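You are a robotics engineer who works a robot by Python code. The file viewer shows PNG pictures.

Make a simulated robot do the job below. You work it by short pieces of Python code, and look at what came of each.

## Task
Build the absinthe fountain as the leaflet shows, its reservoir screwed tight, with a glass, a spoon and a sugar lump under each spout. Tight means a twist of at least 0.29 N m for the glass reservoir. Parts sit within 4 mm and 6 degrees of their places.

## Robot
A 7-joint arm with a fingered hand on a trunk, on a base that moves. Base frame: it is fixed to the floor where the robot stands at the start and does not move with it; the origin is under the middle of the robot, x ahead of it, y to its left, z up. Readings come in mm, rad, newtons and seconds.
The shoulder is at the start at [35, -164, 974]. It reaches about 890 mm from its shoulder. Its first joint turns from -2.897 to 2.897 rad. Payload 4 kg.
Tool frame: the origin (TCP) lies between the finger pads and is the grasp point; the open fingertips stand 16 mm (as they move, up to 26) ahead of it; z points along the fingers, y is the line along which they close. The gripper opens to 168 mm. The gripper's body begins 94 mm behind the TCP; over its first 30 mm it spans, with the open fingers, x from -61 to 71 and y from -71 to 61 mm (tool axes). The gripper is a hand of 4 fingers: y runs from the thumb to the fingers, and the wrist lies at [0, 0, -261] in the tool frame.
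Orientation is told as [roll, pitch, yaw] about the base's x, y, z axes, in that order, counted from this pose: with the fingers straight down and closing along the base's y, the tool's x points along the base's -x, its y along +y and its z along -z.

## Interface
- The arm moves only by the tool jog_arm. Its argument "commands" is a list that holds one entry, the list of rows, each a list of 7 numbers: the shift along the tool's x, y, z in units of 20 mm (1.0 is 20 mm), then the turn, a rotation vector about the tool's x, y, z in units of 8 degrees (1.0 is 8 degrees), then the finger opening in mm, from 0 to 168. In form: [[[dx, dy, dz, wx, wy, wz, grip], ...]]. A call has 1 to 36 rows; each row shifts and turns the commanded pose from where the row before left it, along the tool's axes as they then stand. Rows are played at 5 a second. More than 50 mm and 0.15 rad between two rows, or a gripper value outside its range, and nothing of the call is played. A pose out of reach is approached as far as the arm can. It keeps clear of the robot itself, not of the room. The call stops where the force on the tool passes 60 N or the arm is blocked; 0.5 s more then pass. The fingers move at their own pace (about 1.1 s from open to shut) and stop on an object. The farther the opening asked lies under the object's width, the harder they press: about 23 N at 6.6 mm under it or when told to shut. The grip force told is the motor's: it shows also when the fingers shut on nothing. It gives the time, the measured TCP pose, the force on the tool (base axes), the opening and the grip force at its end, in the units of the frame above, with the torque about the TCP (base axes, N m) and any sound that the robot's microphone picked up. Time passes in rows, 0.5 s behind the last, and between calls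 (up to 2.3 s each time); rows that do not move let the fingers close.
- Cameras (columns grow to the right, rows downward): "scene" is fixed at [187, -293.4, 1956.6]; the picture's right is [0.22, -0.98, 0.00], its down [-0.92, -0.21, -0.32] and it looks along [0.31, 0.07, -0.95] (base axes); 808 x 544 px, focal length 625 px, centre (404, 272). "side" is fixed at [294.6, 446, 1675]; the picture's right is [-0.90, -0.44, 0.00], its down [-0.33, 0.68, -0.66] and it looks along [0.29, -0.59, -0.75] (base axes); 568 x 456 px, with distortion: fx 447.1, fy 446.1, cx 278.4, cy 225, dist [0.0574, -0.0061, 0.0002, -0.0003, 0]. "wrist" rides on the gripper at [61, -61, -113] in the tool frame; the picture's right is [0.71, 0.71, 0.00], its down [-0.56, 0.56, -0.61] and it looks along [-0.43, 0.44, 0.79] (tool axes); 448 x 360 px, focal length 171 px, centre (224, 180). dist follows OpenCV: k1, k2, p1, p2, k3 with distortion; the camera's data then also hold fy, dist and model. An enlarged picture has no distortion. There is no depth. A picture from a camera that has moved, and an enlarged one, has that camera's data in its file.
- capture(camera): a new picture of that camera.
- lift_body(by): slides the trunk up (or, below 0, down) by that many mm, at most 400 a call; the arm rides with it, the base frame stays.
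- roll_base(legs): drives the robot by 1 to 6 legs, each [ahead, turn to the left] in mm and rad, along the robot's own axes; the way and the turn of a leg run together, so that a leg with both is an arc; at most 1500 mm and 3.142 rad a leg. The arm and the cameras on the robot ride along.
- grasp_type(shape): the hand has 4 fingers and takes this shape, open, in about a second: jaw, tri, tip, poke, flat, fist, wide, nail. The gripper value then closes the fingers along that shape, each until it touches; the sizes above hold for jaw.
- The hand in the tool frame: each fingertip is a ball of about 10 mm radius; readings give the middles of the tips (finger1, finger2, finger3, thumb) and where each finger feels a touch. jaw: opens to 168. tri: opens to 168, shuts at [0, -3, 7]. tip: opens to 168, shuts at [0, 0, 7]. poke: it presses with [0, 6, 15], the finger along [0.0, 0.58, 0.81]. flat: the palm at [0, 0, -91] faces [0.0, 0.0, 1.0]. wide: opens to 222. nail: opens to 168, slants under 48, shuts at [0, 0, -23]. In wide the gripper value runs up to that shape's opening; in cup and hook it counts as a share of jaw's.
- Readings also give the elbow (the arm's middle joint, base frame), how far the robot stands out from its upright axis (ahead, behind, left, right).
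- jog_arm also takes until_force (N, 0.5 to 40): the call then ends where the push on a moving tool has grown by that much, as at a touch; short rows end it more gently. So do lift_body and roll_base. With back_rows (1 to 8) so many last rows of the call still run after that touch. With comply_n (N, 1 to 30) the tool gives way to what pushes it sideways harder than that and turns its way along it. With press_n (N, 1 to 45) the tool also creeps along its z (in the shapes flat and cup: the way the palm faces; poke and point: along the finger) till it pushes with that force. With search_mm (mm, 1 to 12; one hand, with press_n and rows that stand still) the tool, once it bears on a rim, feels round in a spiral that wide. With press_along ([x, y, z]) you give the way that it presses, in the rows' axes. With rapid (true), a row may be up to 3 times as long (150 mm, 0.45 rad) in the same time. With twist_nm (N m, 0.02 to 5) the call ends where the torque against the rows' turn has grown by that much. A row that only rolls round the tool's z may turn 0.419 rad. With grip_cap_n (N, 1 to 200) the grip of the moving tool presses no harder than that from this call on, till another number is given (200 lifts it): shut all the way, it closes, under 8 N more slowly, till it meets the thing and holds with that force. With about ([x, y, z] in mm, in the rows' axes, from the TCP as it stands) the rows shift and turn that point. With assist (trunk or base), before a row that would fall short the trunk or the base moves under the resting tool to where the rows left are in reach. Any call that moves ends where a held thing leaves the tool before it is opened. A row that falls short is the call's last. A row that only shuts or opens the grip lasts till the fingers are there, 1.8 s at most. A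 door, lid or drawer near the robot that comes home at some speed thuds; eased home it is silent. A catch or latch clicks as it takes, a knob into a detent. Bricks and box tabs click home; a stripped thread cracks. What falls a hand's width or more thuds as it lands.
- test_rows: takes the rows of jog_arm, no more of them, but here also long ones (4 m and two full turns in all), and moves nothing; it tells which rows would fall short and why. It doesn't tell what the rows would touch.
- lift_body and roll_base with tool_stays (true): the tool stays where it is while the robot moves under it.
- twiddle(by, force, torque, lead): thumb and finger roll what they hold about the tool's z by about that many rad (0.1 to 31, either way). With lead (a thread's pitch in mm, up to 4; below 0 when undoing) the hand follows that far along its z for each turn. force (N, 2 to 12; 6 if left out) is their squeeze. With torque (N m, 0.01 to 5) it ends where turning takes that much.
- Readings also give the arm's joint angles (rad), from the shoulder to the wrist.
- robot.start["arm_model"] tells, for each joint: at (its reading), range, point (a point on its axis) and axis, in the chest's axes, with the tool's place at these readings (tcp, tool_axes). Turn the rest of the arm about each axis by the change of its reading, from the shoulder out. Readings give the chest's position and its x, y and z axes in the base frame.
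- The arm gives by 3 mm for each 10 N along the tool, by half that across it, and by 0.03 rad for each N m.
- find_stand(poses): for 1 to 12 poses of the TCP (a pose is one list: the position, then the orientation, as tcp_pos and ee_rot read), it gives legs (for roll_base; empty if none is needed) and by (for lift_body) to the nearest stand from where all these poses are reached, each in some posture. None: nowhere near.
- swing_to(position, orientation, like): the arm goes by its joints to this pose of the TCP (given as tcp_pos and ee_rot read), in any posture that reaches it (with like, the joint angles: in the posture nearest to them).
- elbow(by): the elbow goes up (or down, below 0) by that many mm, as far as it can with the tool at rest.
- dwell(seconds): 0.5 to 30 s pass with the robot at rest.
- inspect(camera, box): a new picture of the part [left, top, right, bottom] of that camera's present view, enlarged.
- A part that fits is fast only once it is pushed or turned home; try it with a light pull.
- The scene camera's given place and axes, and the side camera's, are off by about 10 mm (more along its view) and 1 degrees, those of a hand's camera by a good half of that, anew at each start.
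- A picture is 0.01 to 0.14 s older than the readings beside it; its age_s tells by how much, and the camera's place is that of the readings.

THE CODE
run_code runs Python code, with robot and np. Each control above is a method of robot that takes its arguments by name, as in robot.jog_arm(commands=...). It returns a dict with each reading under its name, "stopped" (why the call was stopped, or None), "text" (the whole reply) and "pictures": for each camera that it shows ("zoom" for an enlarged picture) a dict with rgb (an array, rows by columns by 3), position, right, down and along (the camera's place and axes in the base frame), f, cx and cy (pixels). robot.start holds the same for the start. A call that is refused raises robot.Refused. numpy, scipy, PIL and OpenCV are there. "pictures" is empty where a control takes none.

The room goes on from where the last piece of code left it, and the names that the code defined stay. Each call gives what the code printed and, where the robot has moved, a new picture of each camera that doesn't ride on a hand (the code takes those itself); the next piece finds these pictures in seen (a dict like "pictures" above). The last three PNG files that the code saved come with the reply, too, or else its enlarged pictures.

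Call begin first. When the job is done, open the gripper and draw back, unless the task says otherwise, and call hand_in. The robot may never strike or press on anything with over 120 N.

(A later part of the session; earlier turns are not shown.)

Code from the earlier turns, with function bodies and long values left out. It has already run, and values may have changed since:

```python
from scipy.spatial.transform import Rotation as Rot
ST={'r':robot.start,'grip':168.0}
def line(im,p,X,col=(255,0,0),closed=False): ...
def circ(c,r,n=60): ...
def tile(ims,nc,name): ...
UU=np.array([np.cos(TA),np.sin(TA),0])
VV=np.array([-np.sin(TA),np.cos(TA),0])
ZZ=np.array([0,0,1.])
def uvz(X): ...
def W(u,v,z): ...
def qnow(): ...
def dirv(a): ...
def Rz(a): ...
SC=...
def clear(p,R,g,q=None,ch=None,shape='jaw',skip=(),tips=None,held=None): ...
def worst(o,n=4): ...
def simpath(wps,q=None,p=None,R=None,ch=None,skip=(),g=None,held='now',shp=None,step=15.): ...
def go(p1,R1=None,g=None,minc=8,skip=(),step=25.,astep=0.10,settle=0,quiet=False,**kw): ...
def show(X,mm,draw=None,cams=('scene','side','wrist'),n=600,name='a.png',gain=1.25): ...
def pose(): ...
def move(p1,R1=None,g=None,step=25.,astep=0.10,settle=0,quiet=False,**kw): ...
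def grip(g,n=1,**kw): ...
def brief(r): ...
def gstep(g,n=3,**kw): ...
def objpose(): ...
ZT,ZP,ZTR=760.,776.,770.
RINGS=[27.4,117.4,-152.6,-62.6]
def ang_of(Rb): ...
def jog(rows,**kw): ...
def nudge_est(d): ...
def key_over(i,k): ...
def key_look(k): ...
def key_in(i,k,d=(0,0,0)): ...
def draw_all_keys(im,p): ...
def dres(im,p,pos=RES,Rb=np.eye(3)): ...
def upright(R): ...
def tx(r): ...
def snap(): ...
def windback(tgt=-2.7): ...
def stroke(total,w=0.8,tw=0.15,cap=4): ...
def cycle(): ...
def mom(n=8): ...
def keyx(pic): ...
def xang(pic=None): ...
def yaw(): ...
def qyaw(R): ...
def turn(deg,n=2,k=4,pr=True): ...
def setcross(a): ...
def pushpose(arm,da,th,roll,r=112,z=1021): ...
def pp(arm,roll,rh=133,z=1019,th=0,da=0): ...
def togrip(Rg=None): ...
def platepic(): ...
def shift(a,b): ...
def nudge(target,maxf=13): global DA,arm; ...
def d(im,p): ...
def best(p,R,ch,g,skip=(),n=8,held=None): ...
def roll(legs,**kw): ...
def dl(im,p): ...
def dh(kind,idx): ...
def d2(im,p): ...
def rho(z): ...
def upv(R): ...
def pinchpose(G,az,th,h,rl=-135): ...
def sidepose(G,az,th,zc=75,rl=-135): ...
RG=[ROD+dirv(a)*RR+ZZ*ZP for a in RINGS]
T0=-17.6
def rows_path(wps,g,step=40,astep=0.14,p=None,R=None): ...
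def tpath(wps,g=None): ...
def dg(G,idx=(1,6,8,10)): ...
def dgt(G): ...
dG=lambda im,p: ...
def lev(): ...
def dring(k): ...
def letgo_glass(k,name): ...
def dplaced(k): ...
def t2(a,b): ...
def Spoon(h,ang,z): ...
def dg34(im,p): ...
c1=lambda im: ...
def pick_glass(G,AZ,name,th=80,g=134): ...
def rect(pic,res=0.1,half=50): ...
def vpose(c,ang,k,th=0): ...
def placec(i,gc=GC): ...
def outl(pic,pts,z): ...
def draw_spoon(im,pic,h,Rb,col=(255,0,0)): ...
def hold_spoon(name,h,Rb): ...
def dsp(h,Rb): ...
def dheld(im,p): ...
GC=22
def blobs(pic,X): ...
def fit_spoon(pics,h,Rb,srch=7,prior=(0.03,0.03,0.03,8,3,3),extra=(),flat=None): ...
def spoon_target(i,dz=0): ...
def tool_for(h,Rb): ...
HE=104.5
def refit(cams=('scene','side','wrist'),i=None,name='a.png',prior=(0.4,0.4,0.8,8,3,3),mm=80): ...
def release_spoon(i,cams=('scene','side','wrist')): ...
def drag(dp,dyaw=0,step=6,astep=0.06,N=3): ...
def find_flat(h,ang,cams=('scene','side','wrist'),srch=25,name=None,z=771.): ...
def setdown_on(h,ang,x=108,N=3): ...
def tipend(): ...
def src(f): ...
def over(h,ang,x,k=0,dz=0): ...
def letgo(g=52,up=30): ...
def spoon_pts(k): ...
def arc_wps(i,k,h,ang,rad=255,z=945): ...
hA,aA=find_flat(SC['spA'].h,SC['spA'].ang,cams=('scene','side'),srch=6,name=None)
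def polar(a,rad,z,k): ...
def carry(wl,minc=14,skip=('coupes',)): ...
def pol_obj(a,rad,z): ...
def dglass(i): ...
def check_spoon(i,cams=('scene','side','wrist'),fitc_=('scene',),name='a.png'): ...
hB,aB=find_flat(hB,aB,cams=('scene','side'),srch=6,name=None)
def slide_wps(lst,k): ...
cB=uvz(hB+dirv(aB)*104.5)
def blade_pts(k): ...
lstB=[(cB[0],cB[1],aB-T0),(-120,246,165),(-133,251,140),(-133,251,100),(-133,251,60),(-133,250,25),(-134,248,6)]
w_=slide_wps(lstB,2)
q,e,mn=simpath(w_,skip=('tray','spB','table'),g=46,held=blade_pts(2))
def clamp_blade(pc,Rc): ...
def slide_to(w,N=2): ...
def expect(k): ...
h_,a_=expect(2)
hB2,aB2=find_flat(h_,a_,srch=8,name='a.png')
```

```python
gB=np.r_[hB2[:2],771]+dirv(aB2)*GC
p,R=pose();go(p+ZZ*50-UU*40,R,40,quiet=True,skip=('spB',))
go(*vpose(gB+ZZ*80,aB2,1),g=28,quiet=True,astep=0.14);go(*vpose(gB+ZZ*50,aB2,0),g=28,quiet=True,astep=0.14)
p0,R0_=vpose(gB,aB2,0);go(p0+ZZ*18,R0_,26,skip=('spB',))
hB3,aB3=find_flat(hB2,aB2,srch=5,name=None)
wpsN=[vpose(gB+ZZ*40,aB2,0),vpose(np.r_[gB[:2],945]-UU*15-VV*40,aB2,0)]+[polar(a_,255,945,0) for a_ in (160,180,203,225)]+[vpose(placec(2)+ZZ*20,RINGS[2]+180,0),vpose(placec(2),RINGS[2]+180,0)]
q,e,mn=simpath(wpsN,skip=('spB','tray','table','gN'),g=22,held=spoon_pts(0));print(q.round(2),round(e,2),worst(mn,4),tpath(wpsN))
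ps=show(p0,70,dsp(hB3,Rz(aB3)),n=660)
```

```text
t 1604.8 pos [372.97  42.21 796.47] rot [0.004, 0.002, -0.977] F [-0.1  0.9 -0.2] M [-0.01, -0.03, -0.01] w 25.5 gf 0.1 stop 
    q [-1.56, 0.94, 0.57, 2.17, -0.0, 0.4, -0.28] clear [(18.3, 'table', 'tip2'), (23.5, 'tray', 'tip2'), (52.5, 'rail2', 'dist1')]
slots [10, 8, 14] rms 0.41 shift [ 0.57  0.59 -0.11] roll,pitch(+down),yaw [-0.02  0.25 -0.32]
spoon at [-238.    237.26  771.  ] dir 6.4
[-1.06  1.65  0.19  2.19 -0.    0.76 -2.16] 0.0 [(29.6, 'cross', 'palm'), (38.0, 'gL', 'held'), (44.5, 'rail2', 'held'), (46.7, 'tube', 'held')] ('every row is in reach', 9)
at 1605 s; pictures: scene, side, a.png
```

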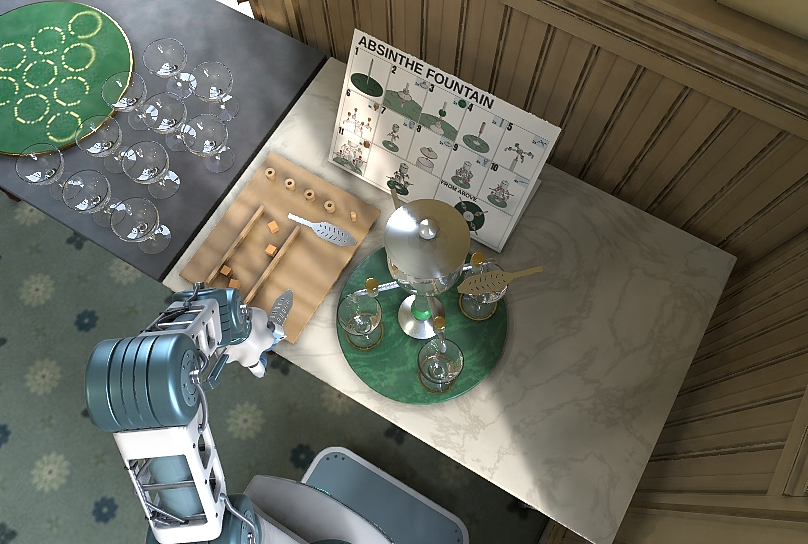

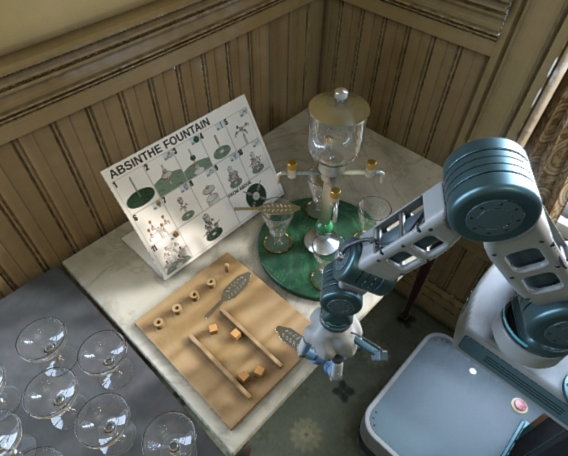

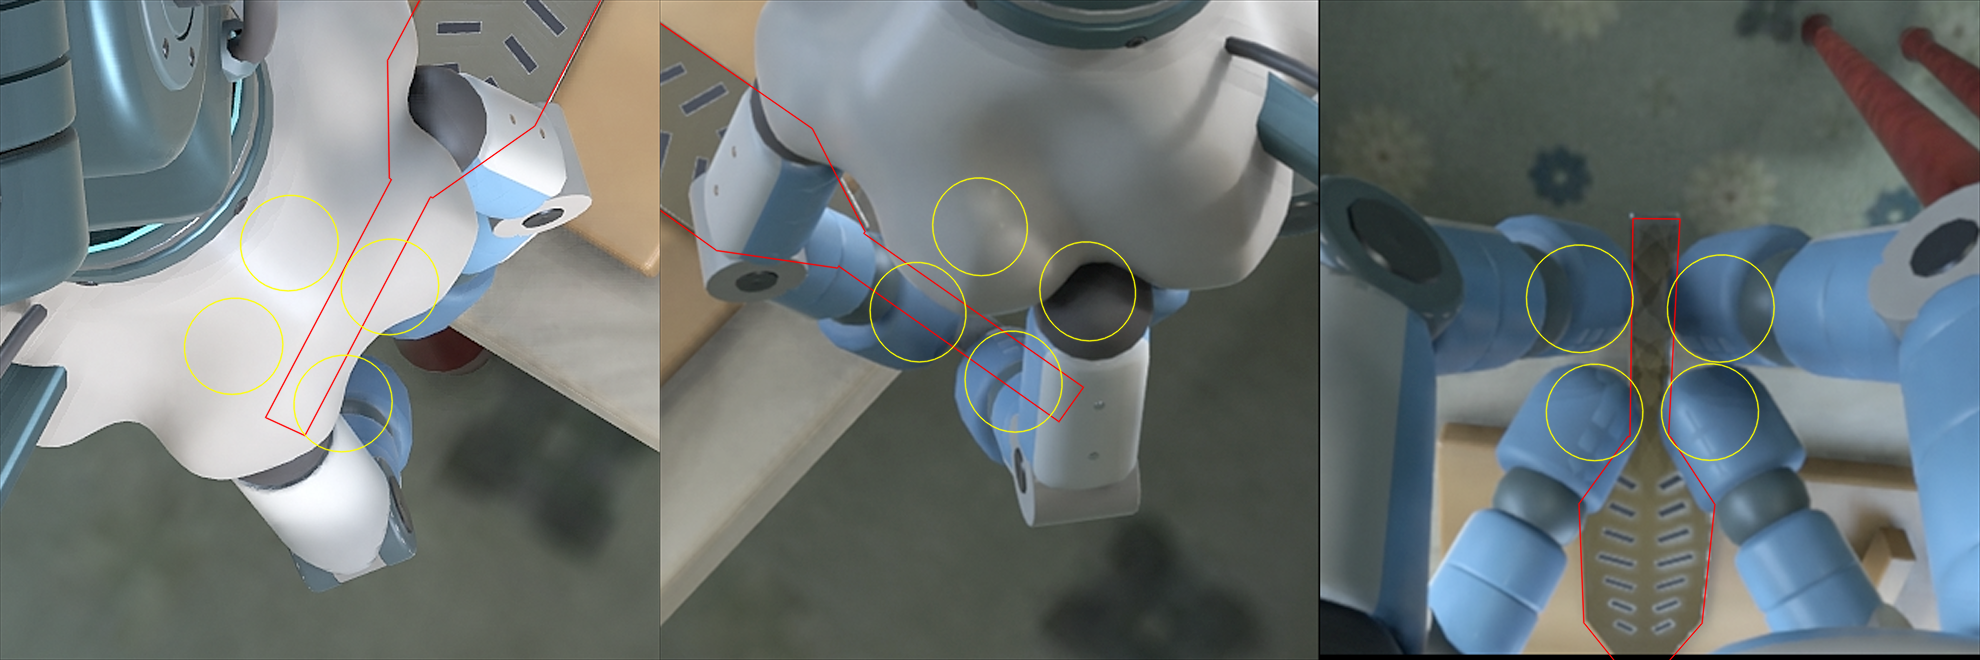

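```python
def refit(cams=('scene','side','wrist'),i=None,name='a.png',prior=(0.5,0.5,0.9,25,4,4),mm=80,use=None):
    o,Ro=objpose();PP=show(o+Ro[:,0]*95,mm,None,cams=cams,n=660,name=None)
    try:
        h2,R2=fit_spoon([p_ for p_,c in zip(PP,cams) if use is None or c in use],o,Ro,prior=prior,srch=6)
        d=np.degrees(Rot.from_matrix(Ro.T@R2).as_rotvec())
        if abs(d[0])>3 or abs(d[1])>4 or abs(d[2])>2.5: print('FIT REJECTED');h2,R2=o,Ro
    except Exception as e: print('no fit',e);h2,R2=o,Ro
    hold_spoon('_',h2,R2);ims=[]
    for p_ in PP:
        im=p_['rgb'].copy();dheld(im,p_)
        if i is not None: line(im,p_,circ(RG[i]+ZZ*130,39.6),(0,255,255))
        ims.append(im)
    if name: tile(ims,len(ims),name)
    print('  tip up, left up (deg)',np.degrees(np.arcsin(R2[2,:2])).round(2),'w',ST['r']['grip_width'])
    if i is not None:
        hT,RT=spoon_target(i);c=h2+R2[:,0]*HE
        print('  blade centre off (along,left,up)',((c-hT-RT[:,0]*HE)@RT).round(2),'angles',np.degrees(Rot.from_matrix(RT.T@R2).as_rotvec()).round(2))
    return PP
def take_spoon(name,h,a,k):
    p0,R0_=vpose(np.r_[h[:2],771]+dirv(a)*GC,a,k)
    r=move(p0+ZZ*6,R0_,23,step=6,quiet=True)
    r=move(p0,R0_,23,step=3,until_force=3,settle=1);print(r.get('touch'))
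    r=grip(14,2,grip_cap_n=7);r=gstep(0,3)
    assert r['grip_width']>15 and all(t is not None and abs(t[2]-6)<3.5 for t in r['touch'])
    hold_spoon(name,h+ZZ*1.0,Rz(a))
    p,R=pose();r=move(p+ZZ*25,R,0,step=5);print(r.get('touch'))
take_spoon('spB',hB3,aB3,0)
PP=refit()
```

```text
t 1606.6 pos [373.87  42.75 777.83] rot [0.004, 0.002, -0.977] F [ 0.2 -0.1  0.5] M [-0.03, 0.02, -0.01] w 23.5 gf 0.2 stop 
None
0 w 21.3 gf 6.7 F [-0.6, 0.9, 0.6] tips [[17.1, 0.2, 5.3], [0.0, 17.3, 6.1], [-16.1, -0.2, 6.3], [-1.0, -18.6, 4.7]] touch [[11.9, -4.7, 5.8], [-5.1, 12.0, 6.1], [-11.9, 5.3, 6.7], [4.9, -12.6, 4.6]]
t 1610.1 pos [373.94  42.62 802.85] rot [-0.003, -0.001, -0.977] F [ 0.1  1.1 -0.6] M [-0.01, 0.01, -0.01] w 21.6 gf 7.1 stop 
[[11.7, -4.3, 5.7], [-5.2, 12.8, 5.9], [-12.2, 6.0, 6.0], [4.9, -12.1, 6.1]]
slots [11, 9, 14] rms 0.29 shift [-0.65 -0.09 -0.21] roll,pitch(+down),yaw [-0.23  1.53  0.55]
  tip up, left up (deg) [-1.55 -0.26] w 21.6
at 1610 s; pictures: scene, side, a.png
```

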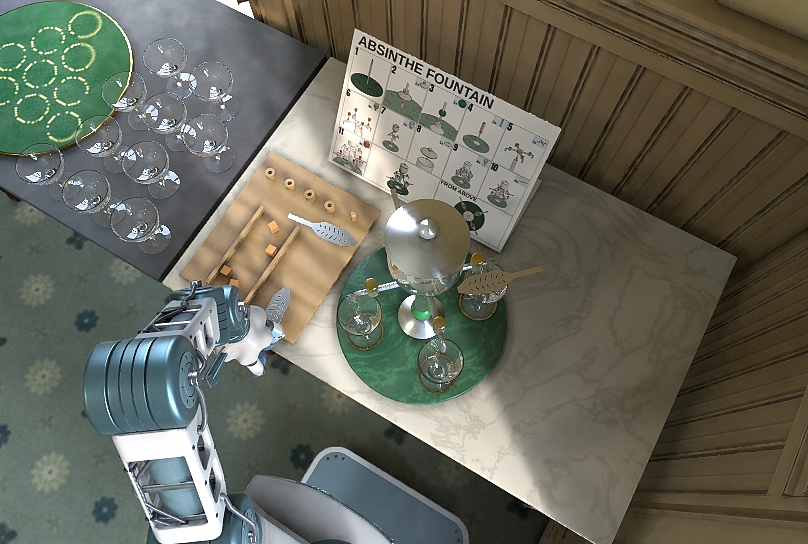

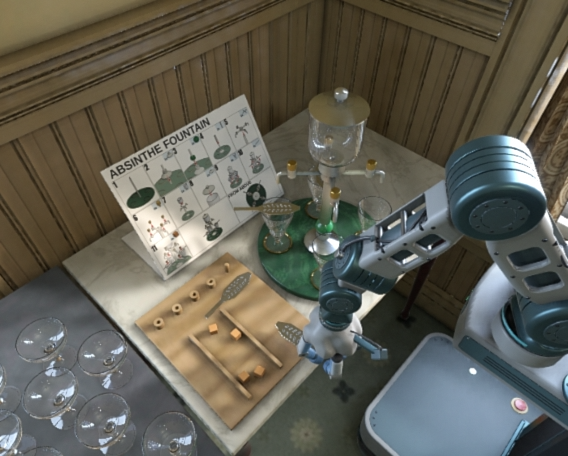

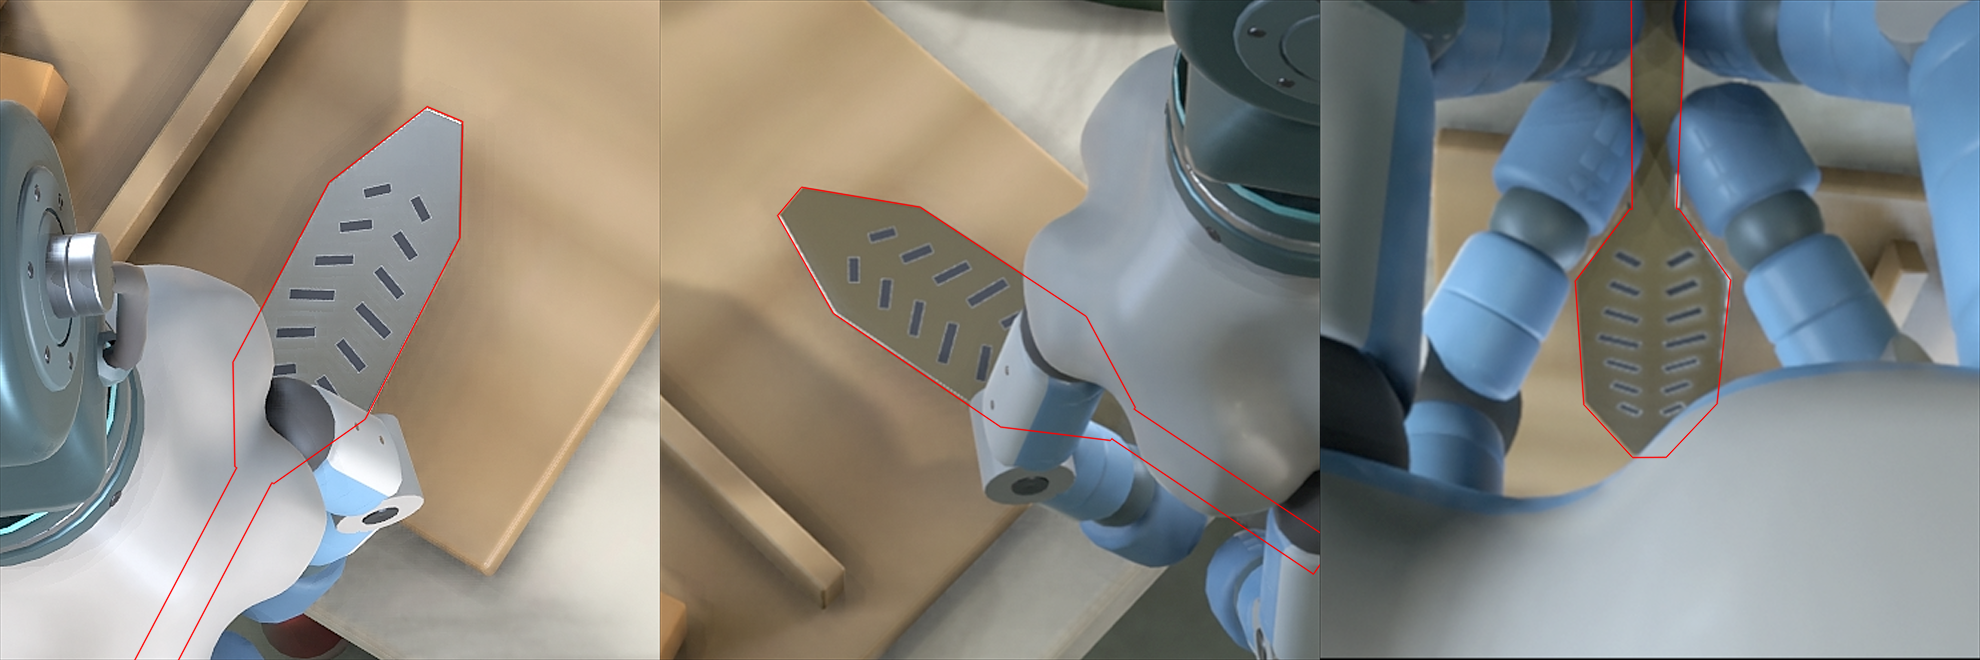

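```python
carry(wpsN[1:6],minc=14)
PP=refit(name=None)
go(*tool_for(*spoon_target(2,18)),minc=10,step=12)
PP=refit(i=2)
```

```text
[-232.  199.  952.] [-1.59  1.06  0.04  2.23  0.    0.88 -0.37] [(88.3, 'gL', 'held'), (116.6, 'cross', 'knuckle2')] 21.6
[-240.   87.  952.] [-1.48  1.32 -0.19  2.48  0.    0.86 -0.28] [(35.7, 'gL', 'held'), (66.0, 'cross', 'held')] 21.6
[-255.   -0.  952.] [-1.6   1.82 -0.17  2.45  0.01  0.86 -1.01] [(57.7, 'gL', 'held'), (58.7, 'gN', 'held')] 21.6
[-234.  -99.  952.] [-1.53  2.1   0.01  2.26 -0.    0.87 -1.76] [(35.1, 'gN', 'held'), (62.7, 'cross', 'held')] 21.6
[-180. -180.  952.] [-1.29  2.03  0.2   2.02 -0.    0.92 -2.3 ] [(35.0, 'gN', 'held'), (49.3, 'cross', 'held')] 21.6
slots [9, 14, 14] rms 0.27 shift [ 0.01 -0.22  0.11] roll,pitch(+down),yaw [-0.13  1.06  0.5 ]
  tip up, left up (deg) [-2.57 -0.44] w 21.6
t 1620.4 pos [ 331.89 -340.91  930.97] rot [0.044, -0.029, -0.317] F [-0.5 -0.1 -0.3] M [-0.06, 0.0, 0.02] w 21.8 gf 7.4 stop 
    q [-1.29, 1.92, 0.27, 2.01, -0.08, 0.86, -2.12] clear [(17.9, 'gN', 'held'), (38.7, 'cross', 'palm'), (48.7, 'tube', 'held')]
slots [9, 14, 14] rms 0.36 shift [ 0.74  0.22 -0.04] roll,pitch(+down),yaw [-0.1  -0.12 -0.37]
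  tip up, left up (deg) [ 0.25 -0.03] w 21.8
  blade centre off (along,left,up) [ 0.7   0.16 18.43] angles [-0.03 -0.25 -0.21]
at 1620 s; pictures: scene, side, a.png
```

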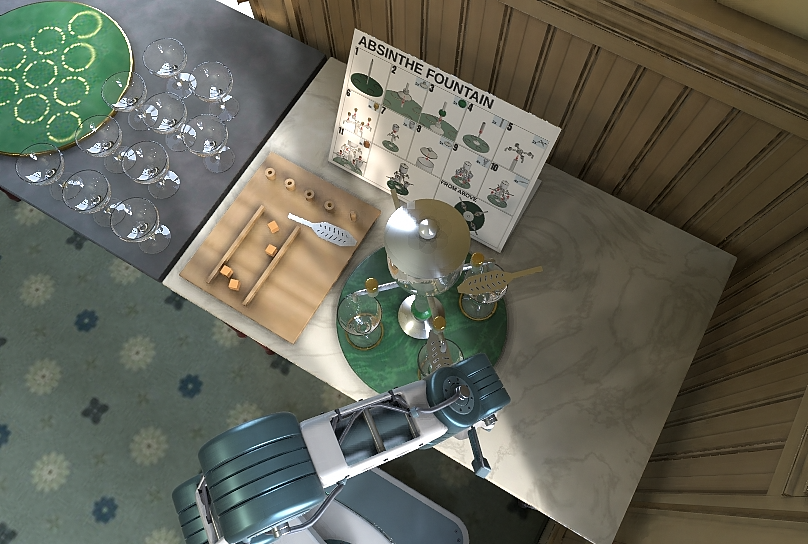

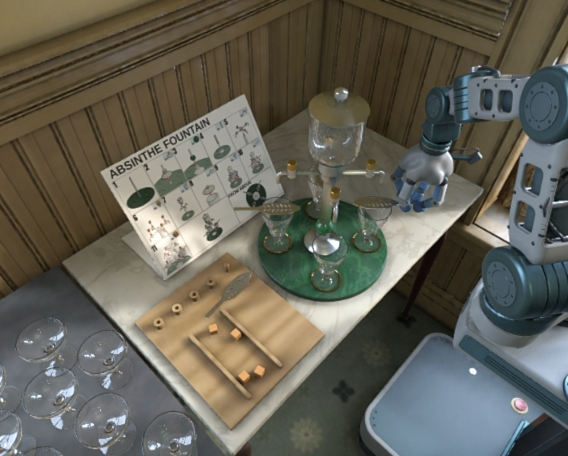

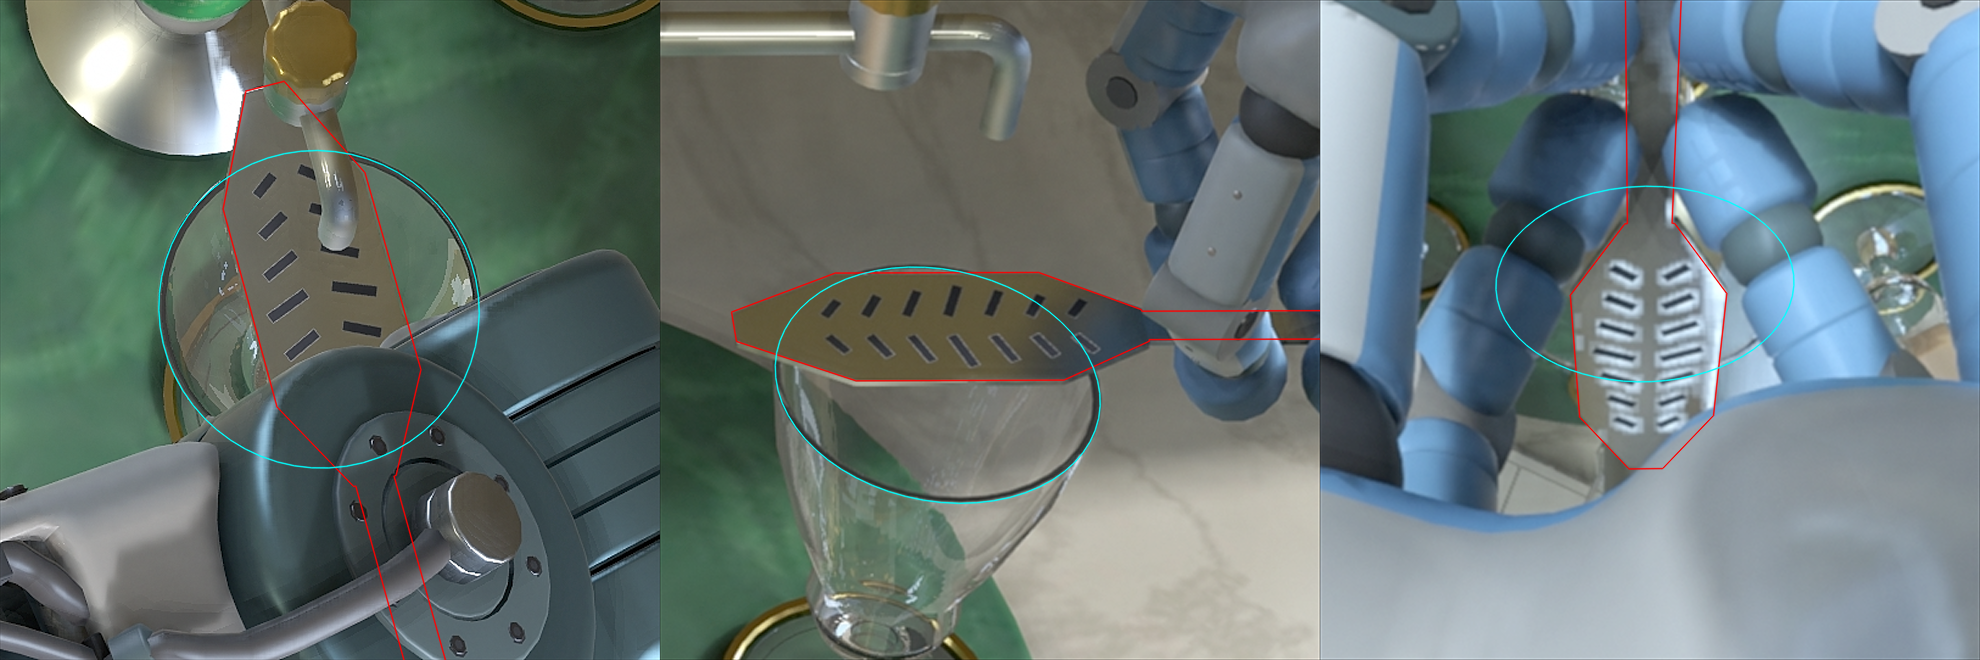

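```python
go(*tool_for(*spoon_target(2,4.5)),minc=2,step=5,quiet=True)
PP=refit(i=2,name='b.png',use=('scene','side'))
p1,R1=tool_for(*spoon_target(2,0.6));assert np.linalg.norm(p1-pose()[0])<8
r=move(p1,R1,step=1.5,settle=1);print(r.get('touch'))
o,Ro=objpose();grip(32,3);ST['held']=None
p,R=pose();move(p+ZZ*28-Ro[:,0]*4,R,32,step=6,quiet=True)
SC['sp2']=Spoon(spoon_target(2)[0],RINGS[2]+180,ZP+130)
go(*polar(215,240,960,0),g=32,quiet=True);go(*polar(185,265,965,0),g=32,quiet=True);go(*polar(160,275,965,0),g=32,quiet=True)
check_spoon(2,cams=('scene','side'),fitc_=('scene','side'))
```

```text
slots [9, 14] rms 0.18 shift [0.13 0.03 0.17] roll,pitch(+down),yaw [ 0.26 -0.11  0.35]
  tip up, left up (deg) [0.06 0.33] w 21.6
  blade centre off (along,left,up) [0.12 0.61 4.65] angles [ 0.33 -0.06  0.33]
t 1622.9 pos [ 331.25 -341.79  913.27] rot [0.031, -0.025, -0.327] F [ 0.2 -0.1  0.5] M [0.02, 0.01, -0.02] w 21.6 gf 6.6 stop 
[[11.4, -5.2, 4.9], [-5.2, 11.9, 5.5], [-11.6, 5.1, 6.3], [4.5, -12.0, 4.7]]
slots [14, 14] rms 0.23 shift [0.72 0.43 0.  ] roll,pitch(+down),yaw [ 0.   -0.06 -0.25]
blade centre off (along,left,up) [ 0.83 -0.31  0.09] angles [ 0.   -0.06 -0.25]
at 1630 s; pictures: scene, side, b.png, a.png
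```

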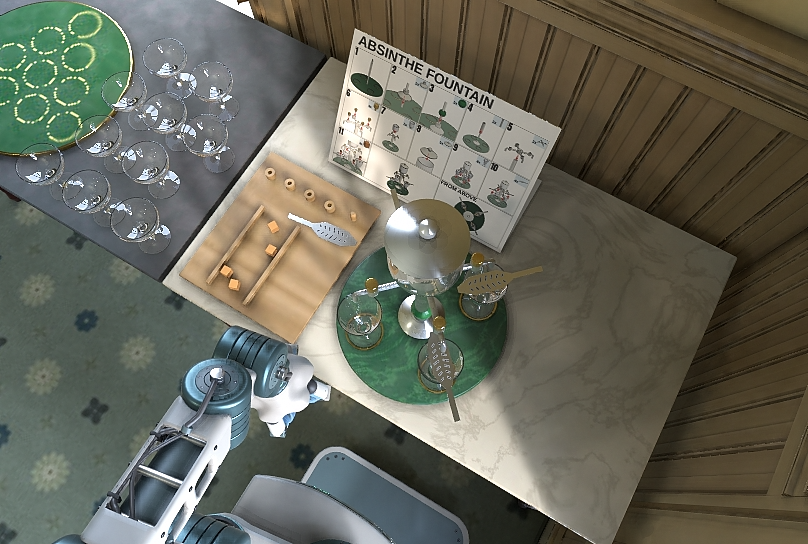

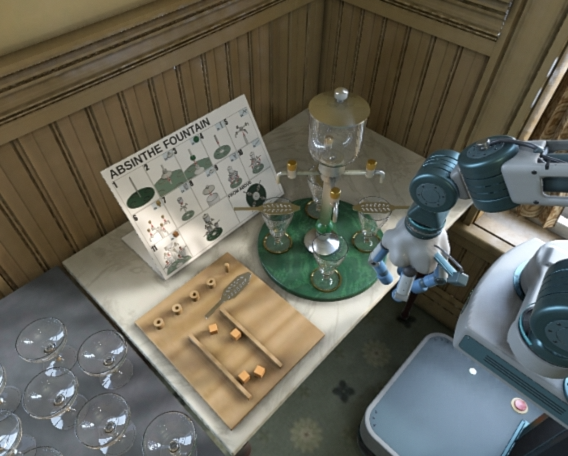

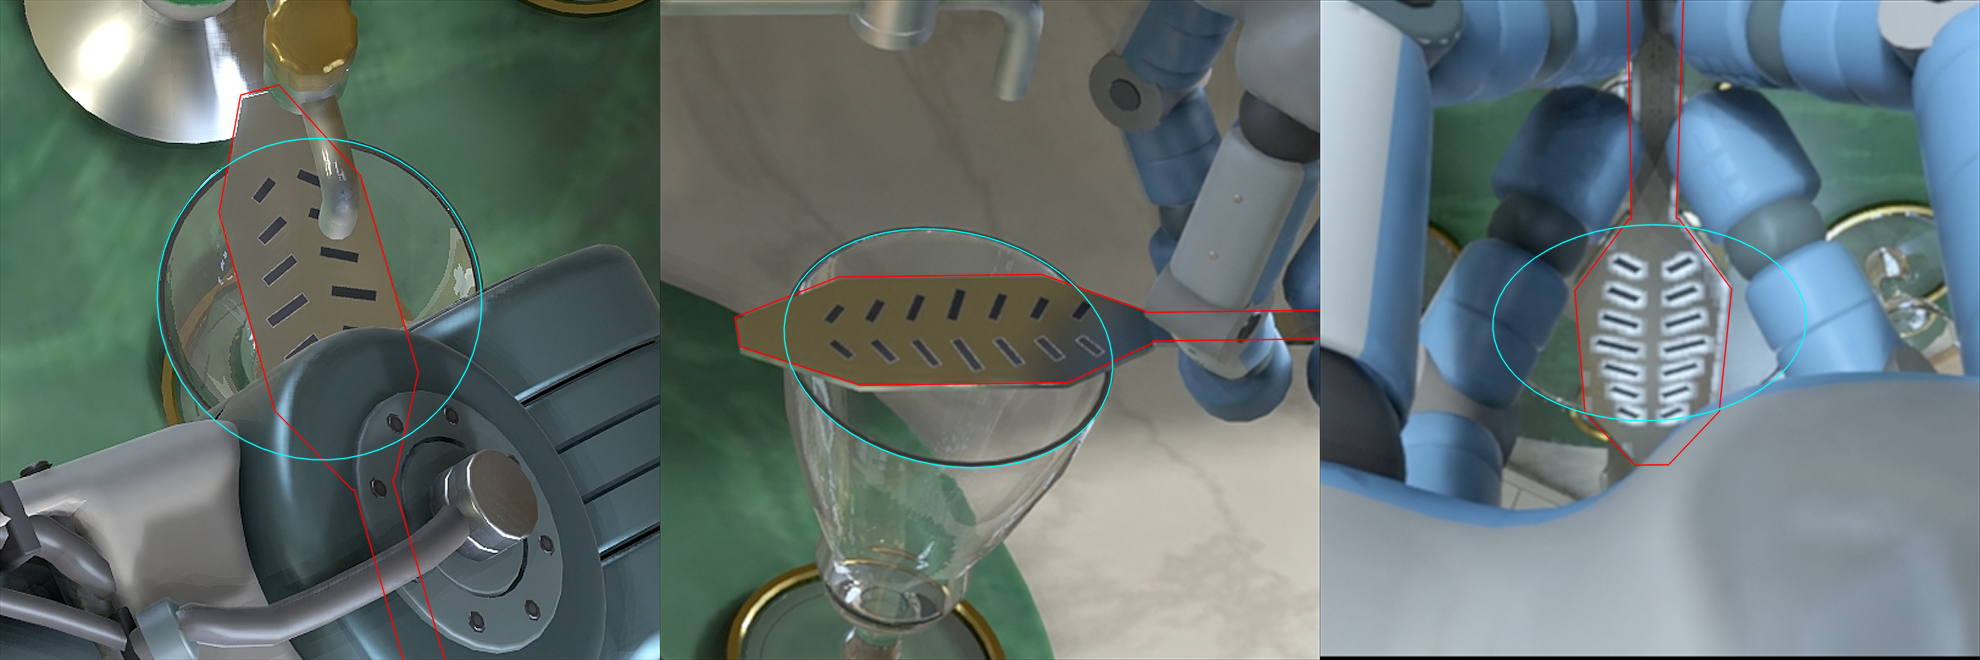

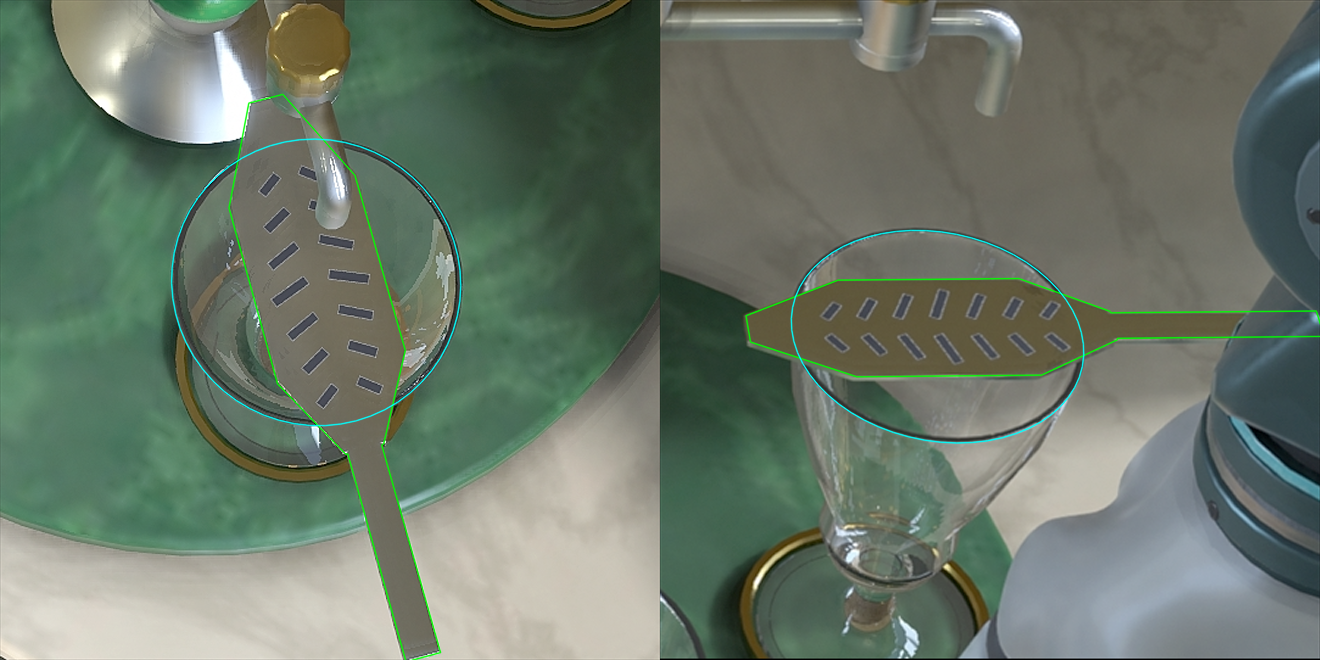

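```python
hA,aA=find_flat(hA,aA,cams=('scene','side'),srch=6,name=None);SC['spA']=Spoon(hA,aA,770)
cA=uvz(hA+dirv(aA)*104.5);print(cA)
lstA=[(cA[0],cA[1],aA-T0+360),(50,240,266),(25,232,247),(0,228,230),(-30,230,210),(-70,236,187),(-110,242,168)]
w_=slide_wps(lstA,3)
pre=[(W(-200,230,965),w_[0][1]),(W(-60,270,965),w_[0][1]),(w_[0][0]+ZZ*100+VV*15,w_[0][1]),(w_[0][0]+ZZ*40,w_[0][1]),w_[0]]
q,e,mn=simpath(pre,skip=('tray','spA','table'),g=52);print(q.round(2),round(e,2),worst(mn,6))
q,e,mn=simpath(w_[1:],q,*w_[0],skip=('tray','spA','table'),g=46,held=blade_pts(3),step=5);print('  ',q.round(2),round(e,2),worst(mn,6));print(tpath(pre+w_))
```

```text
slots [14, 14] rms 0.13 shift [-0.01  0.03  0.07] roll,pitch(+down),yaw [-0.01 -0.39  0.02]
spoon at [ 51.33 349.3  771.  ] dir -83.71
[ 62.77 245.43 771.  ]
[-1.09  0.66  1.13  1.05 -0.    0.96 -0.47] 0.0 [(0.0, 'sock3', 'tip1'), (2.3, 'peg', 'dist2'), (27.3, 'rail2', 'tip0'), (34.7, 'sock2', 'dist1'), (40.0, 'plate', 'tip3'), (50.1, 'sp0', 'knuckle2')]
   [-1.65  1.19  0.85  1.64 -0.    0.66  1.46] 0.0 [(5.3, 'sock3', 'tip1'), (10.1, 'peg', 'dist2'), (10.4, 'rail2', 'held'), (14.7, 'plate', 'held'), (25.7, 'cu0', 'held'), (28.2, 'sock2', 'held')]
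('every row is in reach', 15)
at 1630 s; pictures: scene, side, 2390_zoom.png, 2391_zoom.png
```

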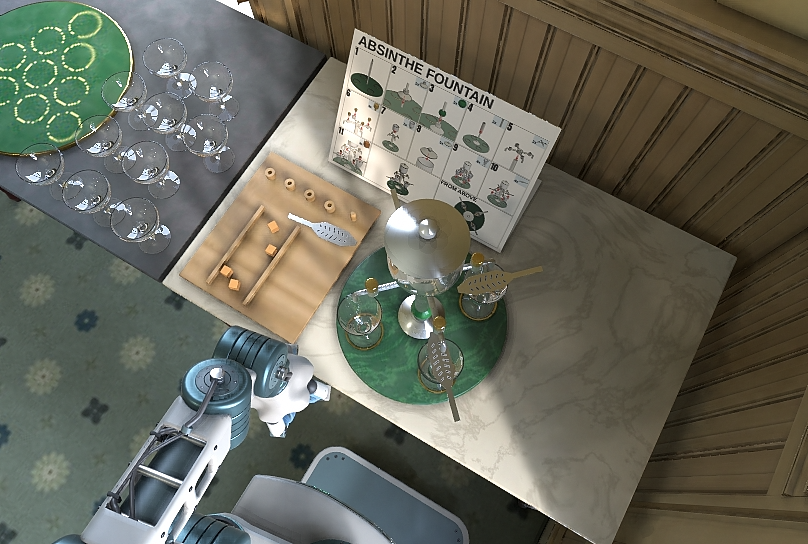

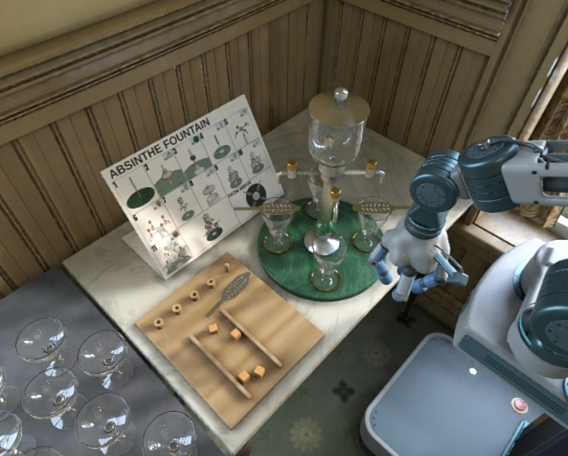

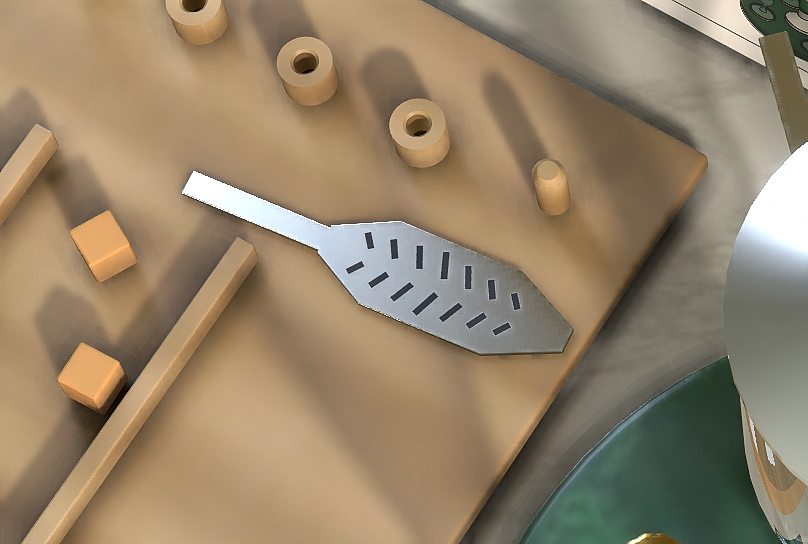

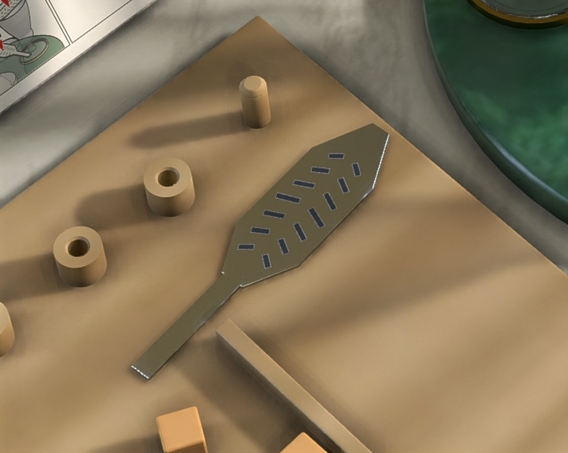

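```python
for x_ in pre[:4]: go(*x_,g=49,minc=8,quiet=True,step=35,astep=0.14)
pc=w_[0][0]-UU*1.2
go(pc+ZZ*14,w_[0][1],49,minc=1,skip=('tray','spA'),step=8)
print(worst(clear(pc,w_[0][1],49,skip=('tray','spA','table')),3))
ps=show(pc-ZZ*10,75,dsp(hA,Rz(aA)),n=660)
```

```text
t 1636.7 pos [640.04 -35.74 803.46] rot [-0.001, 0.0, -0.982] F [0.5 0.8 0.1] M [0.03, 0.03, -0.03] w 49.5 gf 0.1 stop 
    q [-1.11, 0.69, 1.12, 1.03, 0.0, 0.99, -0.47] clear [(4.8, 'peg', 'tip2'), (9.9, 'sock3', 'tip1'), (25.9, 'table', 'tip0')]
[(2.0, 'sock3', 'tip1'), (3.6, 'peg', 'dist2'), (28.2, 'rail2', 'tip0')]
at 1637 s; pictures: scene, side, a.png
```

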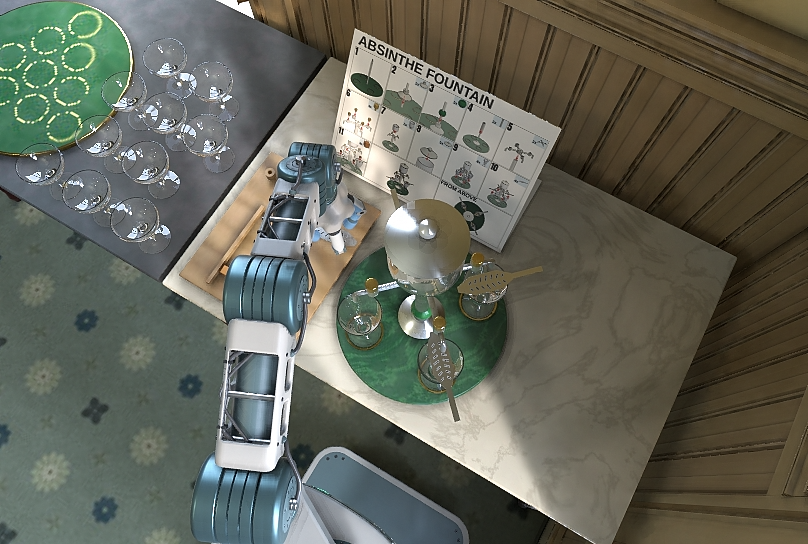

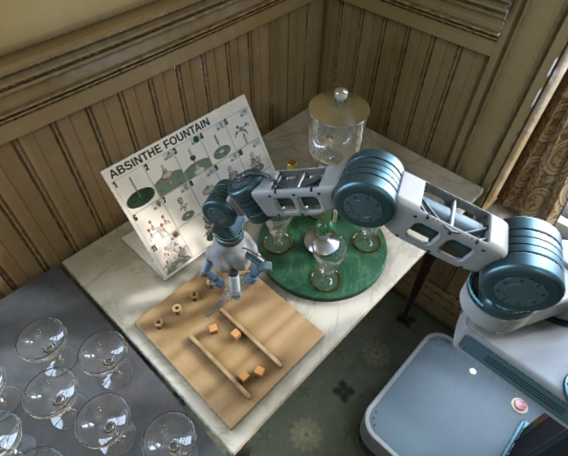

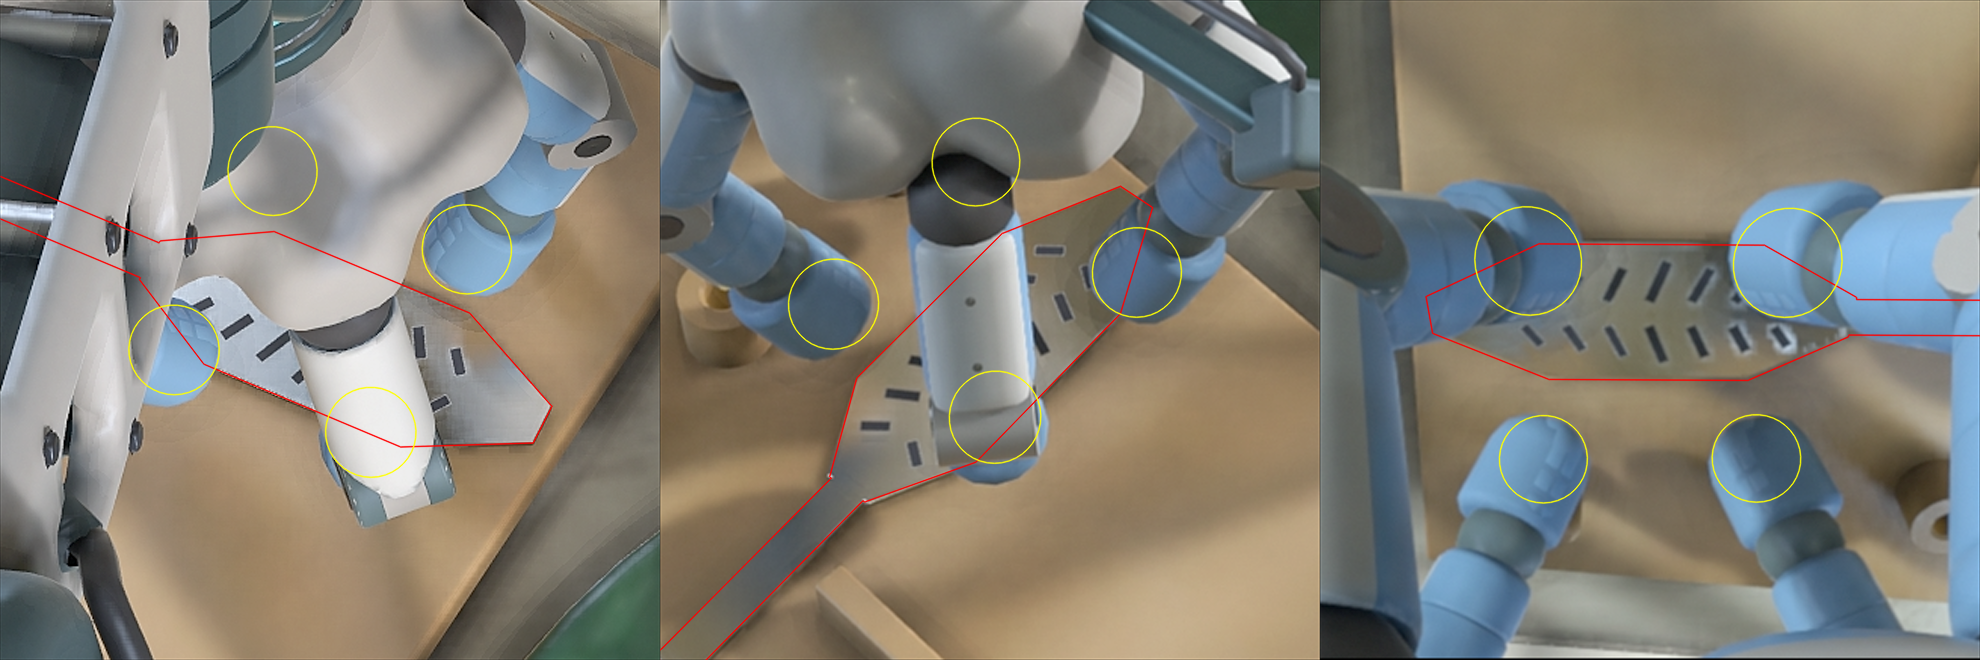

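```python
r=move(pc+ZZ*1.0,w_[0][1],49,step=3,until_force=3);print(r.get('touch'))
r=jog([[0,0,0,0,0,0,49]]*4,press_n=3,grip_cap_n=5);brief(r);print(r.get('touch'))
r=grip(44,2);r=gstep(38,3)
slide_to(w_[1])
h_,a_=expect(3);print(uvz(h_),a_-T0)
hA2,aA2=find_flat(h_,a_,srch=8,name='a.png')
```

```text
t 1638.1 pos [639.83 -35.65 790.62] rot [0.001, -0.002, -0.982] F [ 0.1 -0.1  0.8] M [0.01, 0.01, 0.04] w 49.5 gf 0.0 stop 
None
t 1639.7 pos [640.09 -35.45 787.35] rot [-0.001, 0.0, -0.984] F [-0.4  0.1  3.1] M [-0.05, 0.0, 0.0] w 49.8 gf 0.0 stop 
[[35.7, 0.4, 17.2], [2.2, 34.9, 17.5], [-35.1, 0.3, 18.4], [2.4, -35.6, 16.4]]
38 w 45.6 gf 4.6 F [-0.7, -0.6, 3.7] tips [[29.9, -0.3, 5.8], [-0.2, 28.7, 4.6], [-28.9, -0.3, 4.3], [0.6, -30.9, 5.8]] touch [[31.0, 5.8, 15.8], [5.8, 30.2, 16.0], [-28.7, -5.9, 16.3], [-2.0, -31.8, 16.8]]
t 1642.9 pos [627.46 -36.99 787.11] rot [0.0, -0.002, -1.16] F [0.  1.3 1.7] M [0.01, 0.04, -0.02] w 45.0 gf 4.9 stop 
[[30.9, 6.1, 15.5], [6.1, 30.1, 16.2], [-29.3, -5.7, 16.4], [-4.7, -32.6, 16.5]]
[ 57.29 344.53 771.  ] -93.97589370672182
slots [5, 7, 12] rms 0.67 shift [-0.42 -0.57 -0.03] roll,pitch(+down),yaw [0.   0.04 0.35]
spoon at [ 56.94 343.88 771.  ] dir -93.63
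at 1643 s; pictures: scene, side, a.png
```

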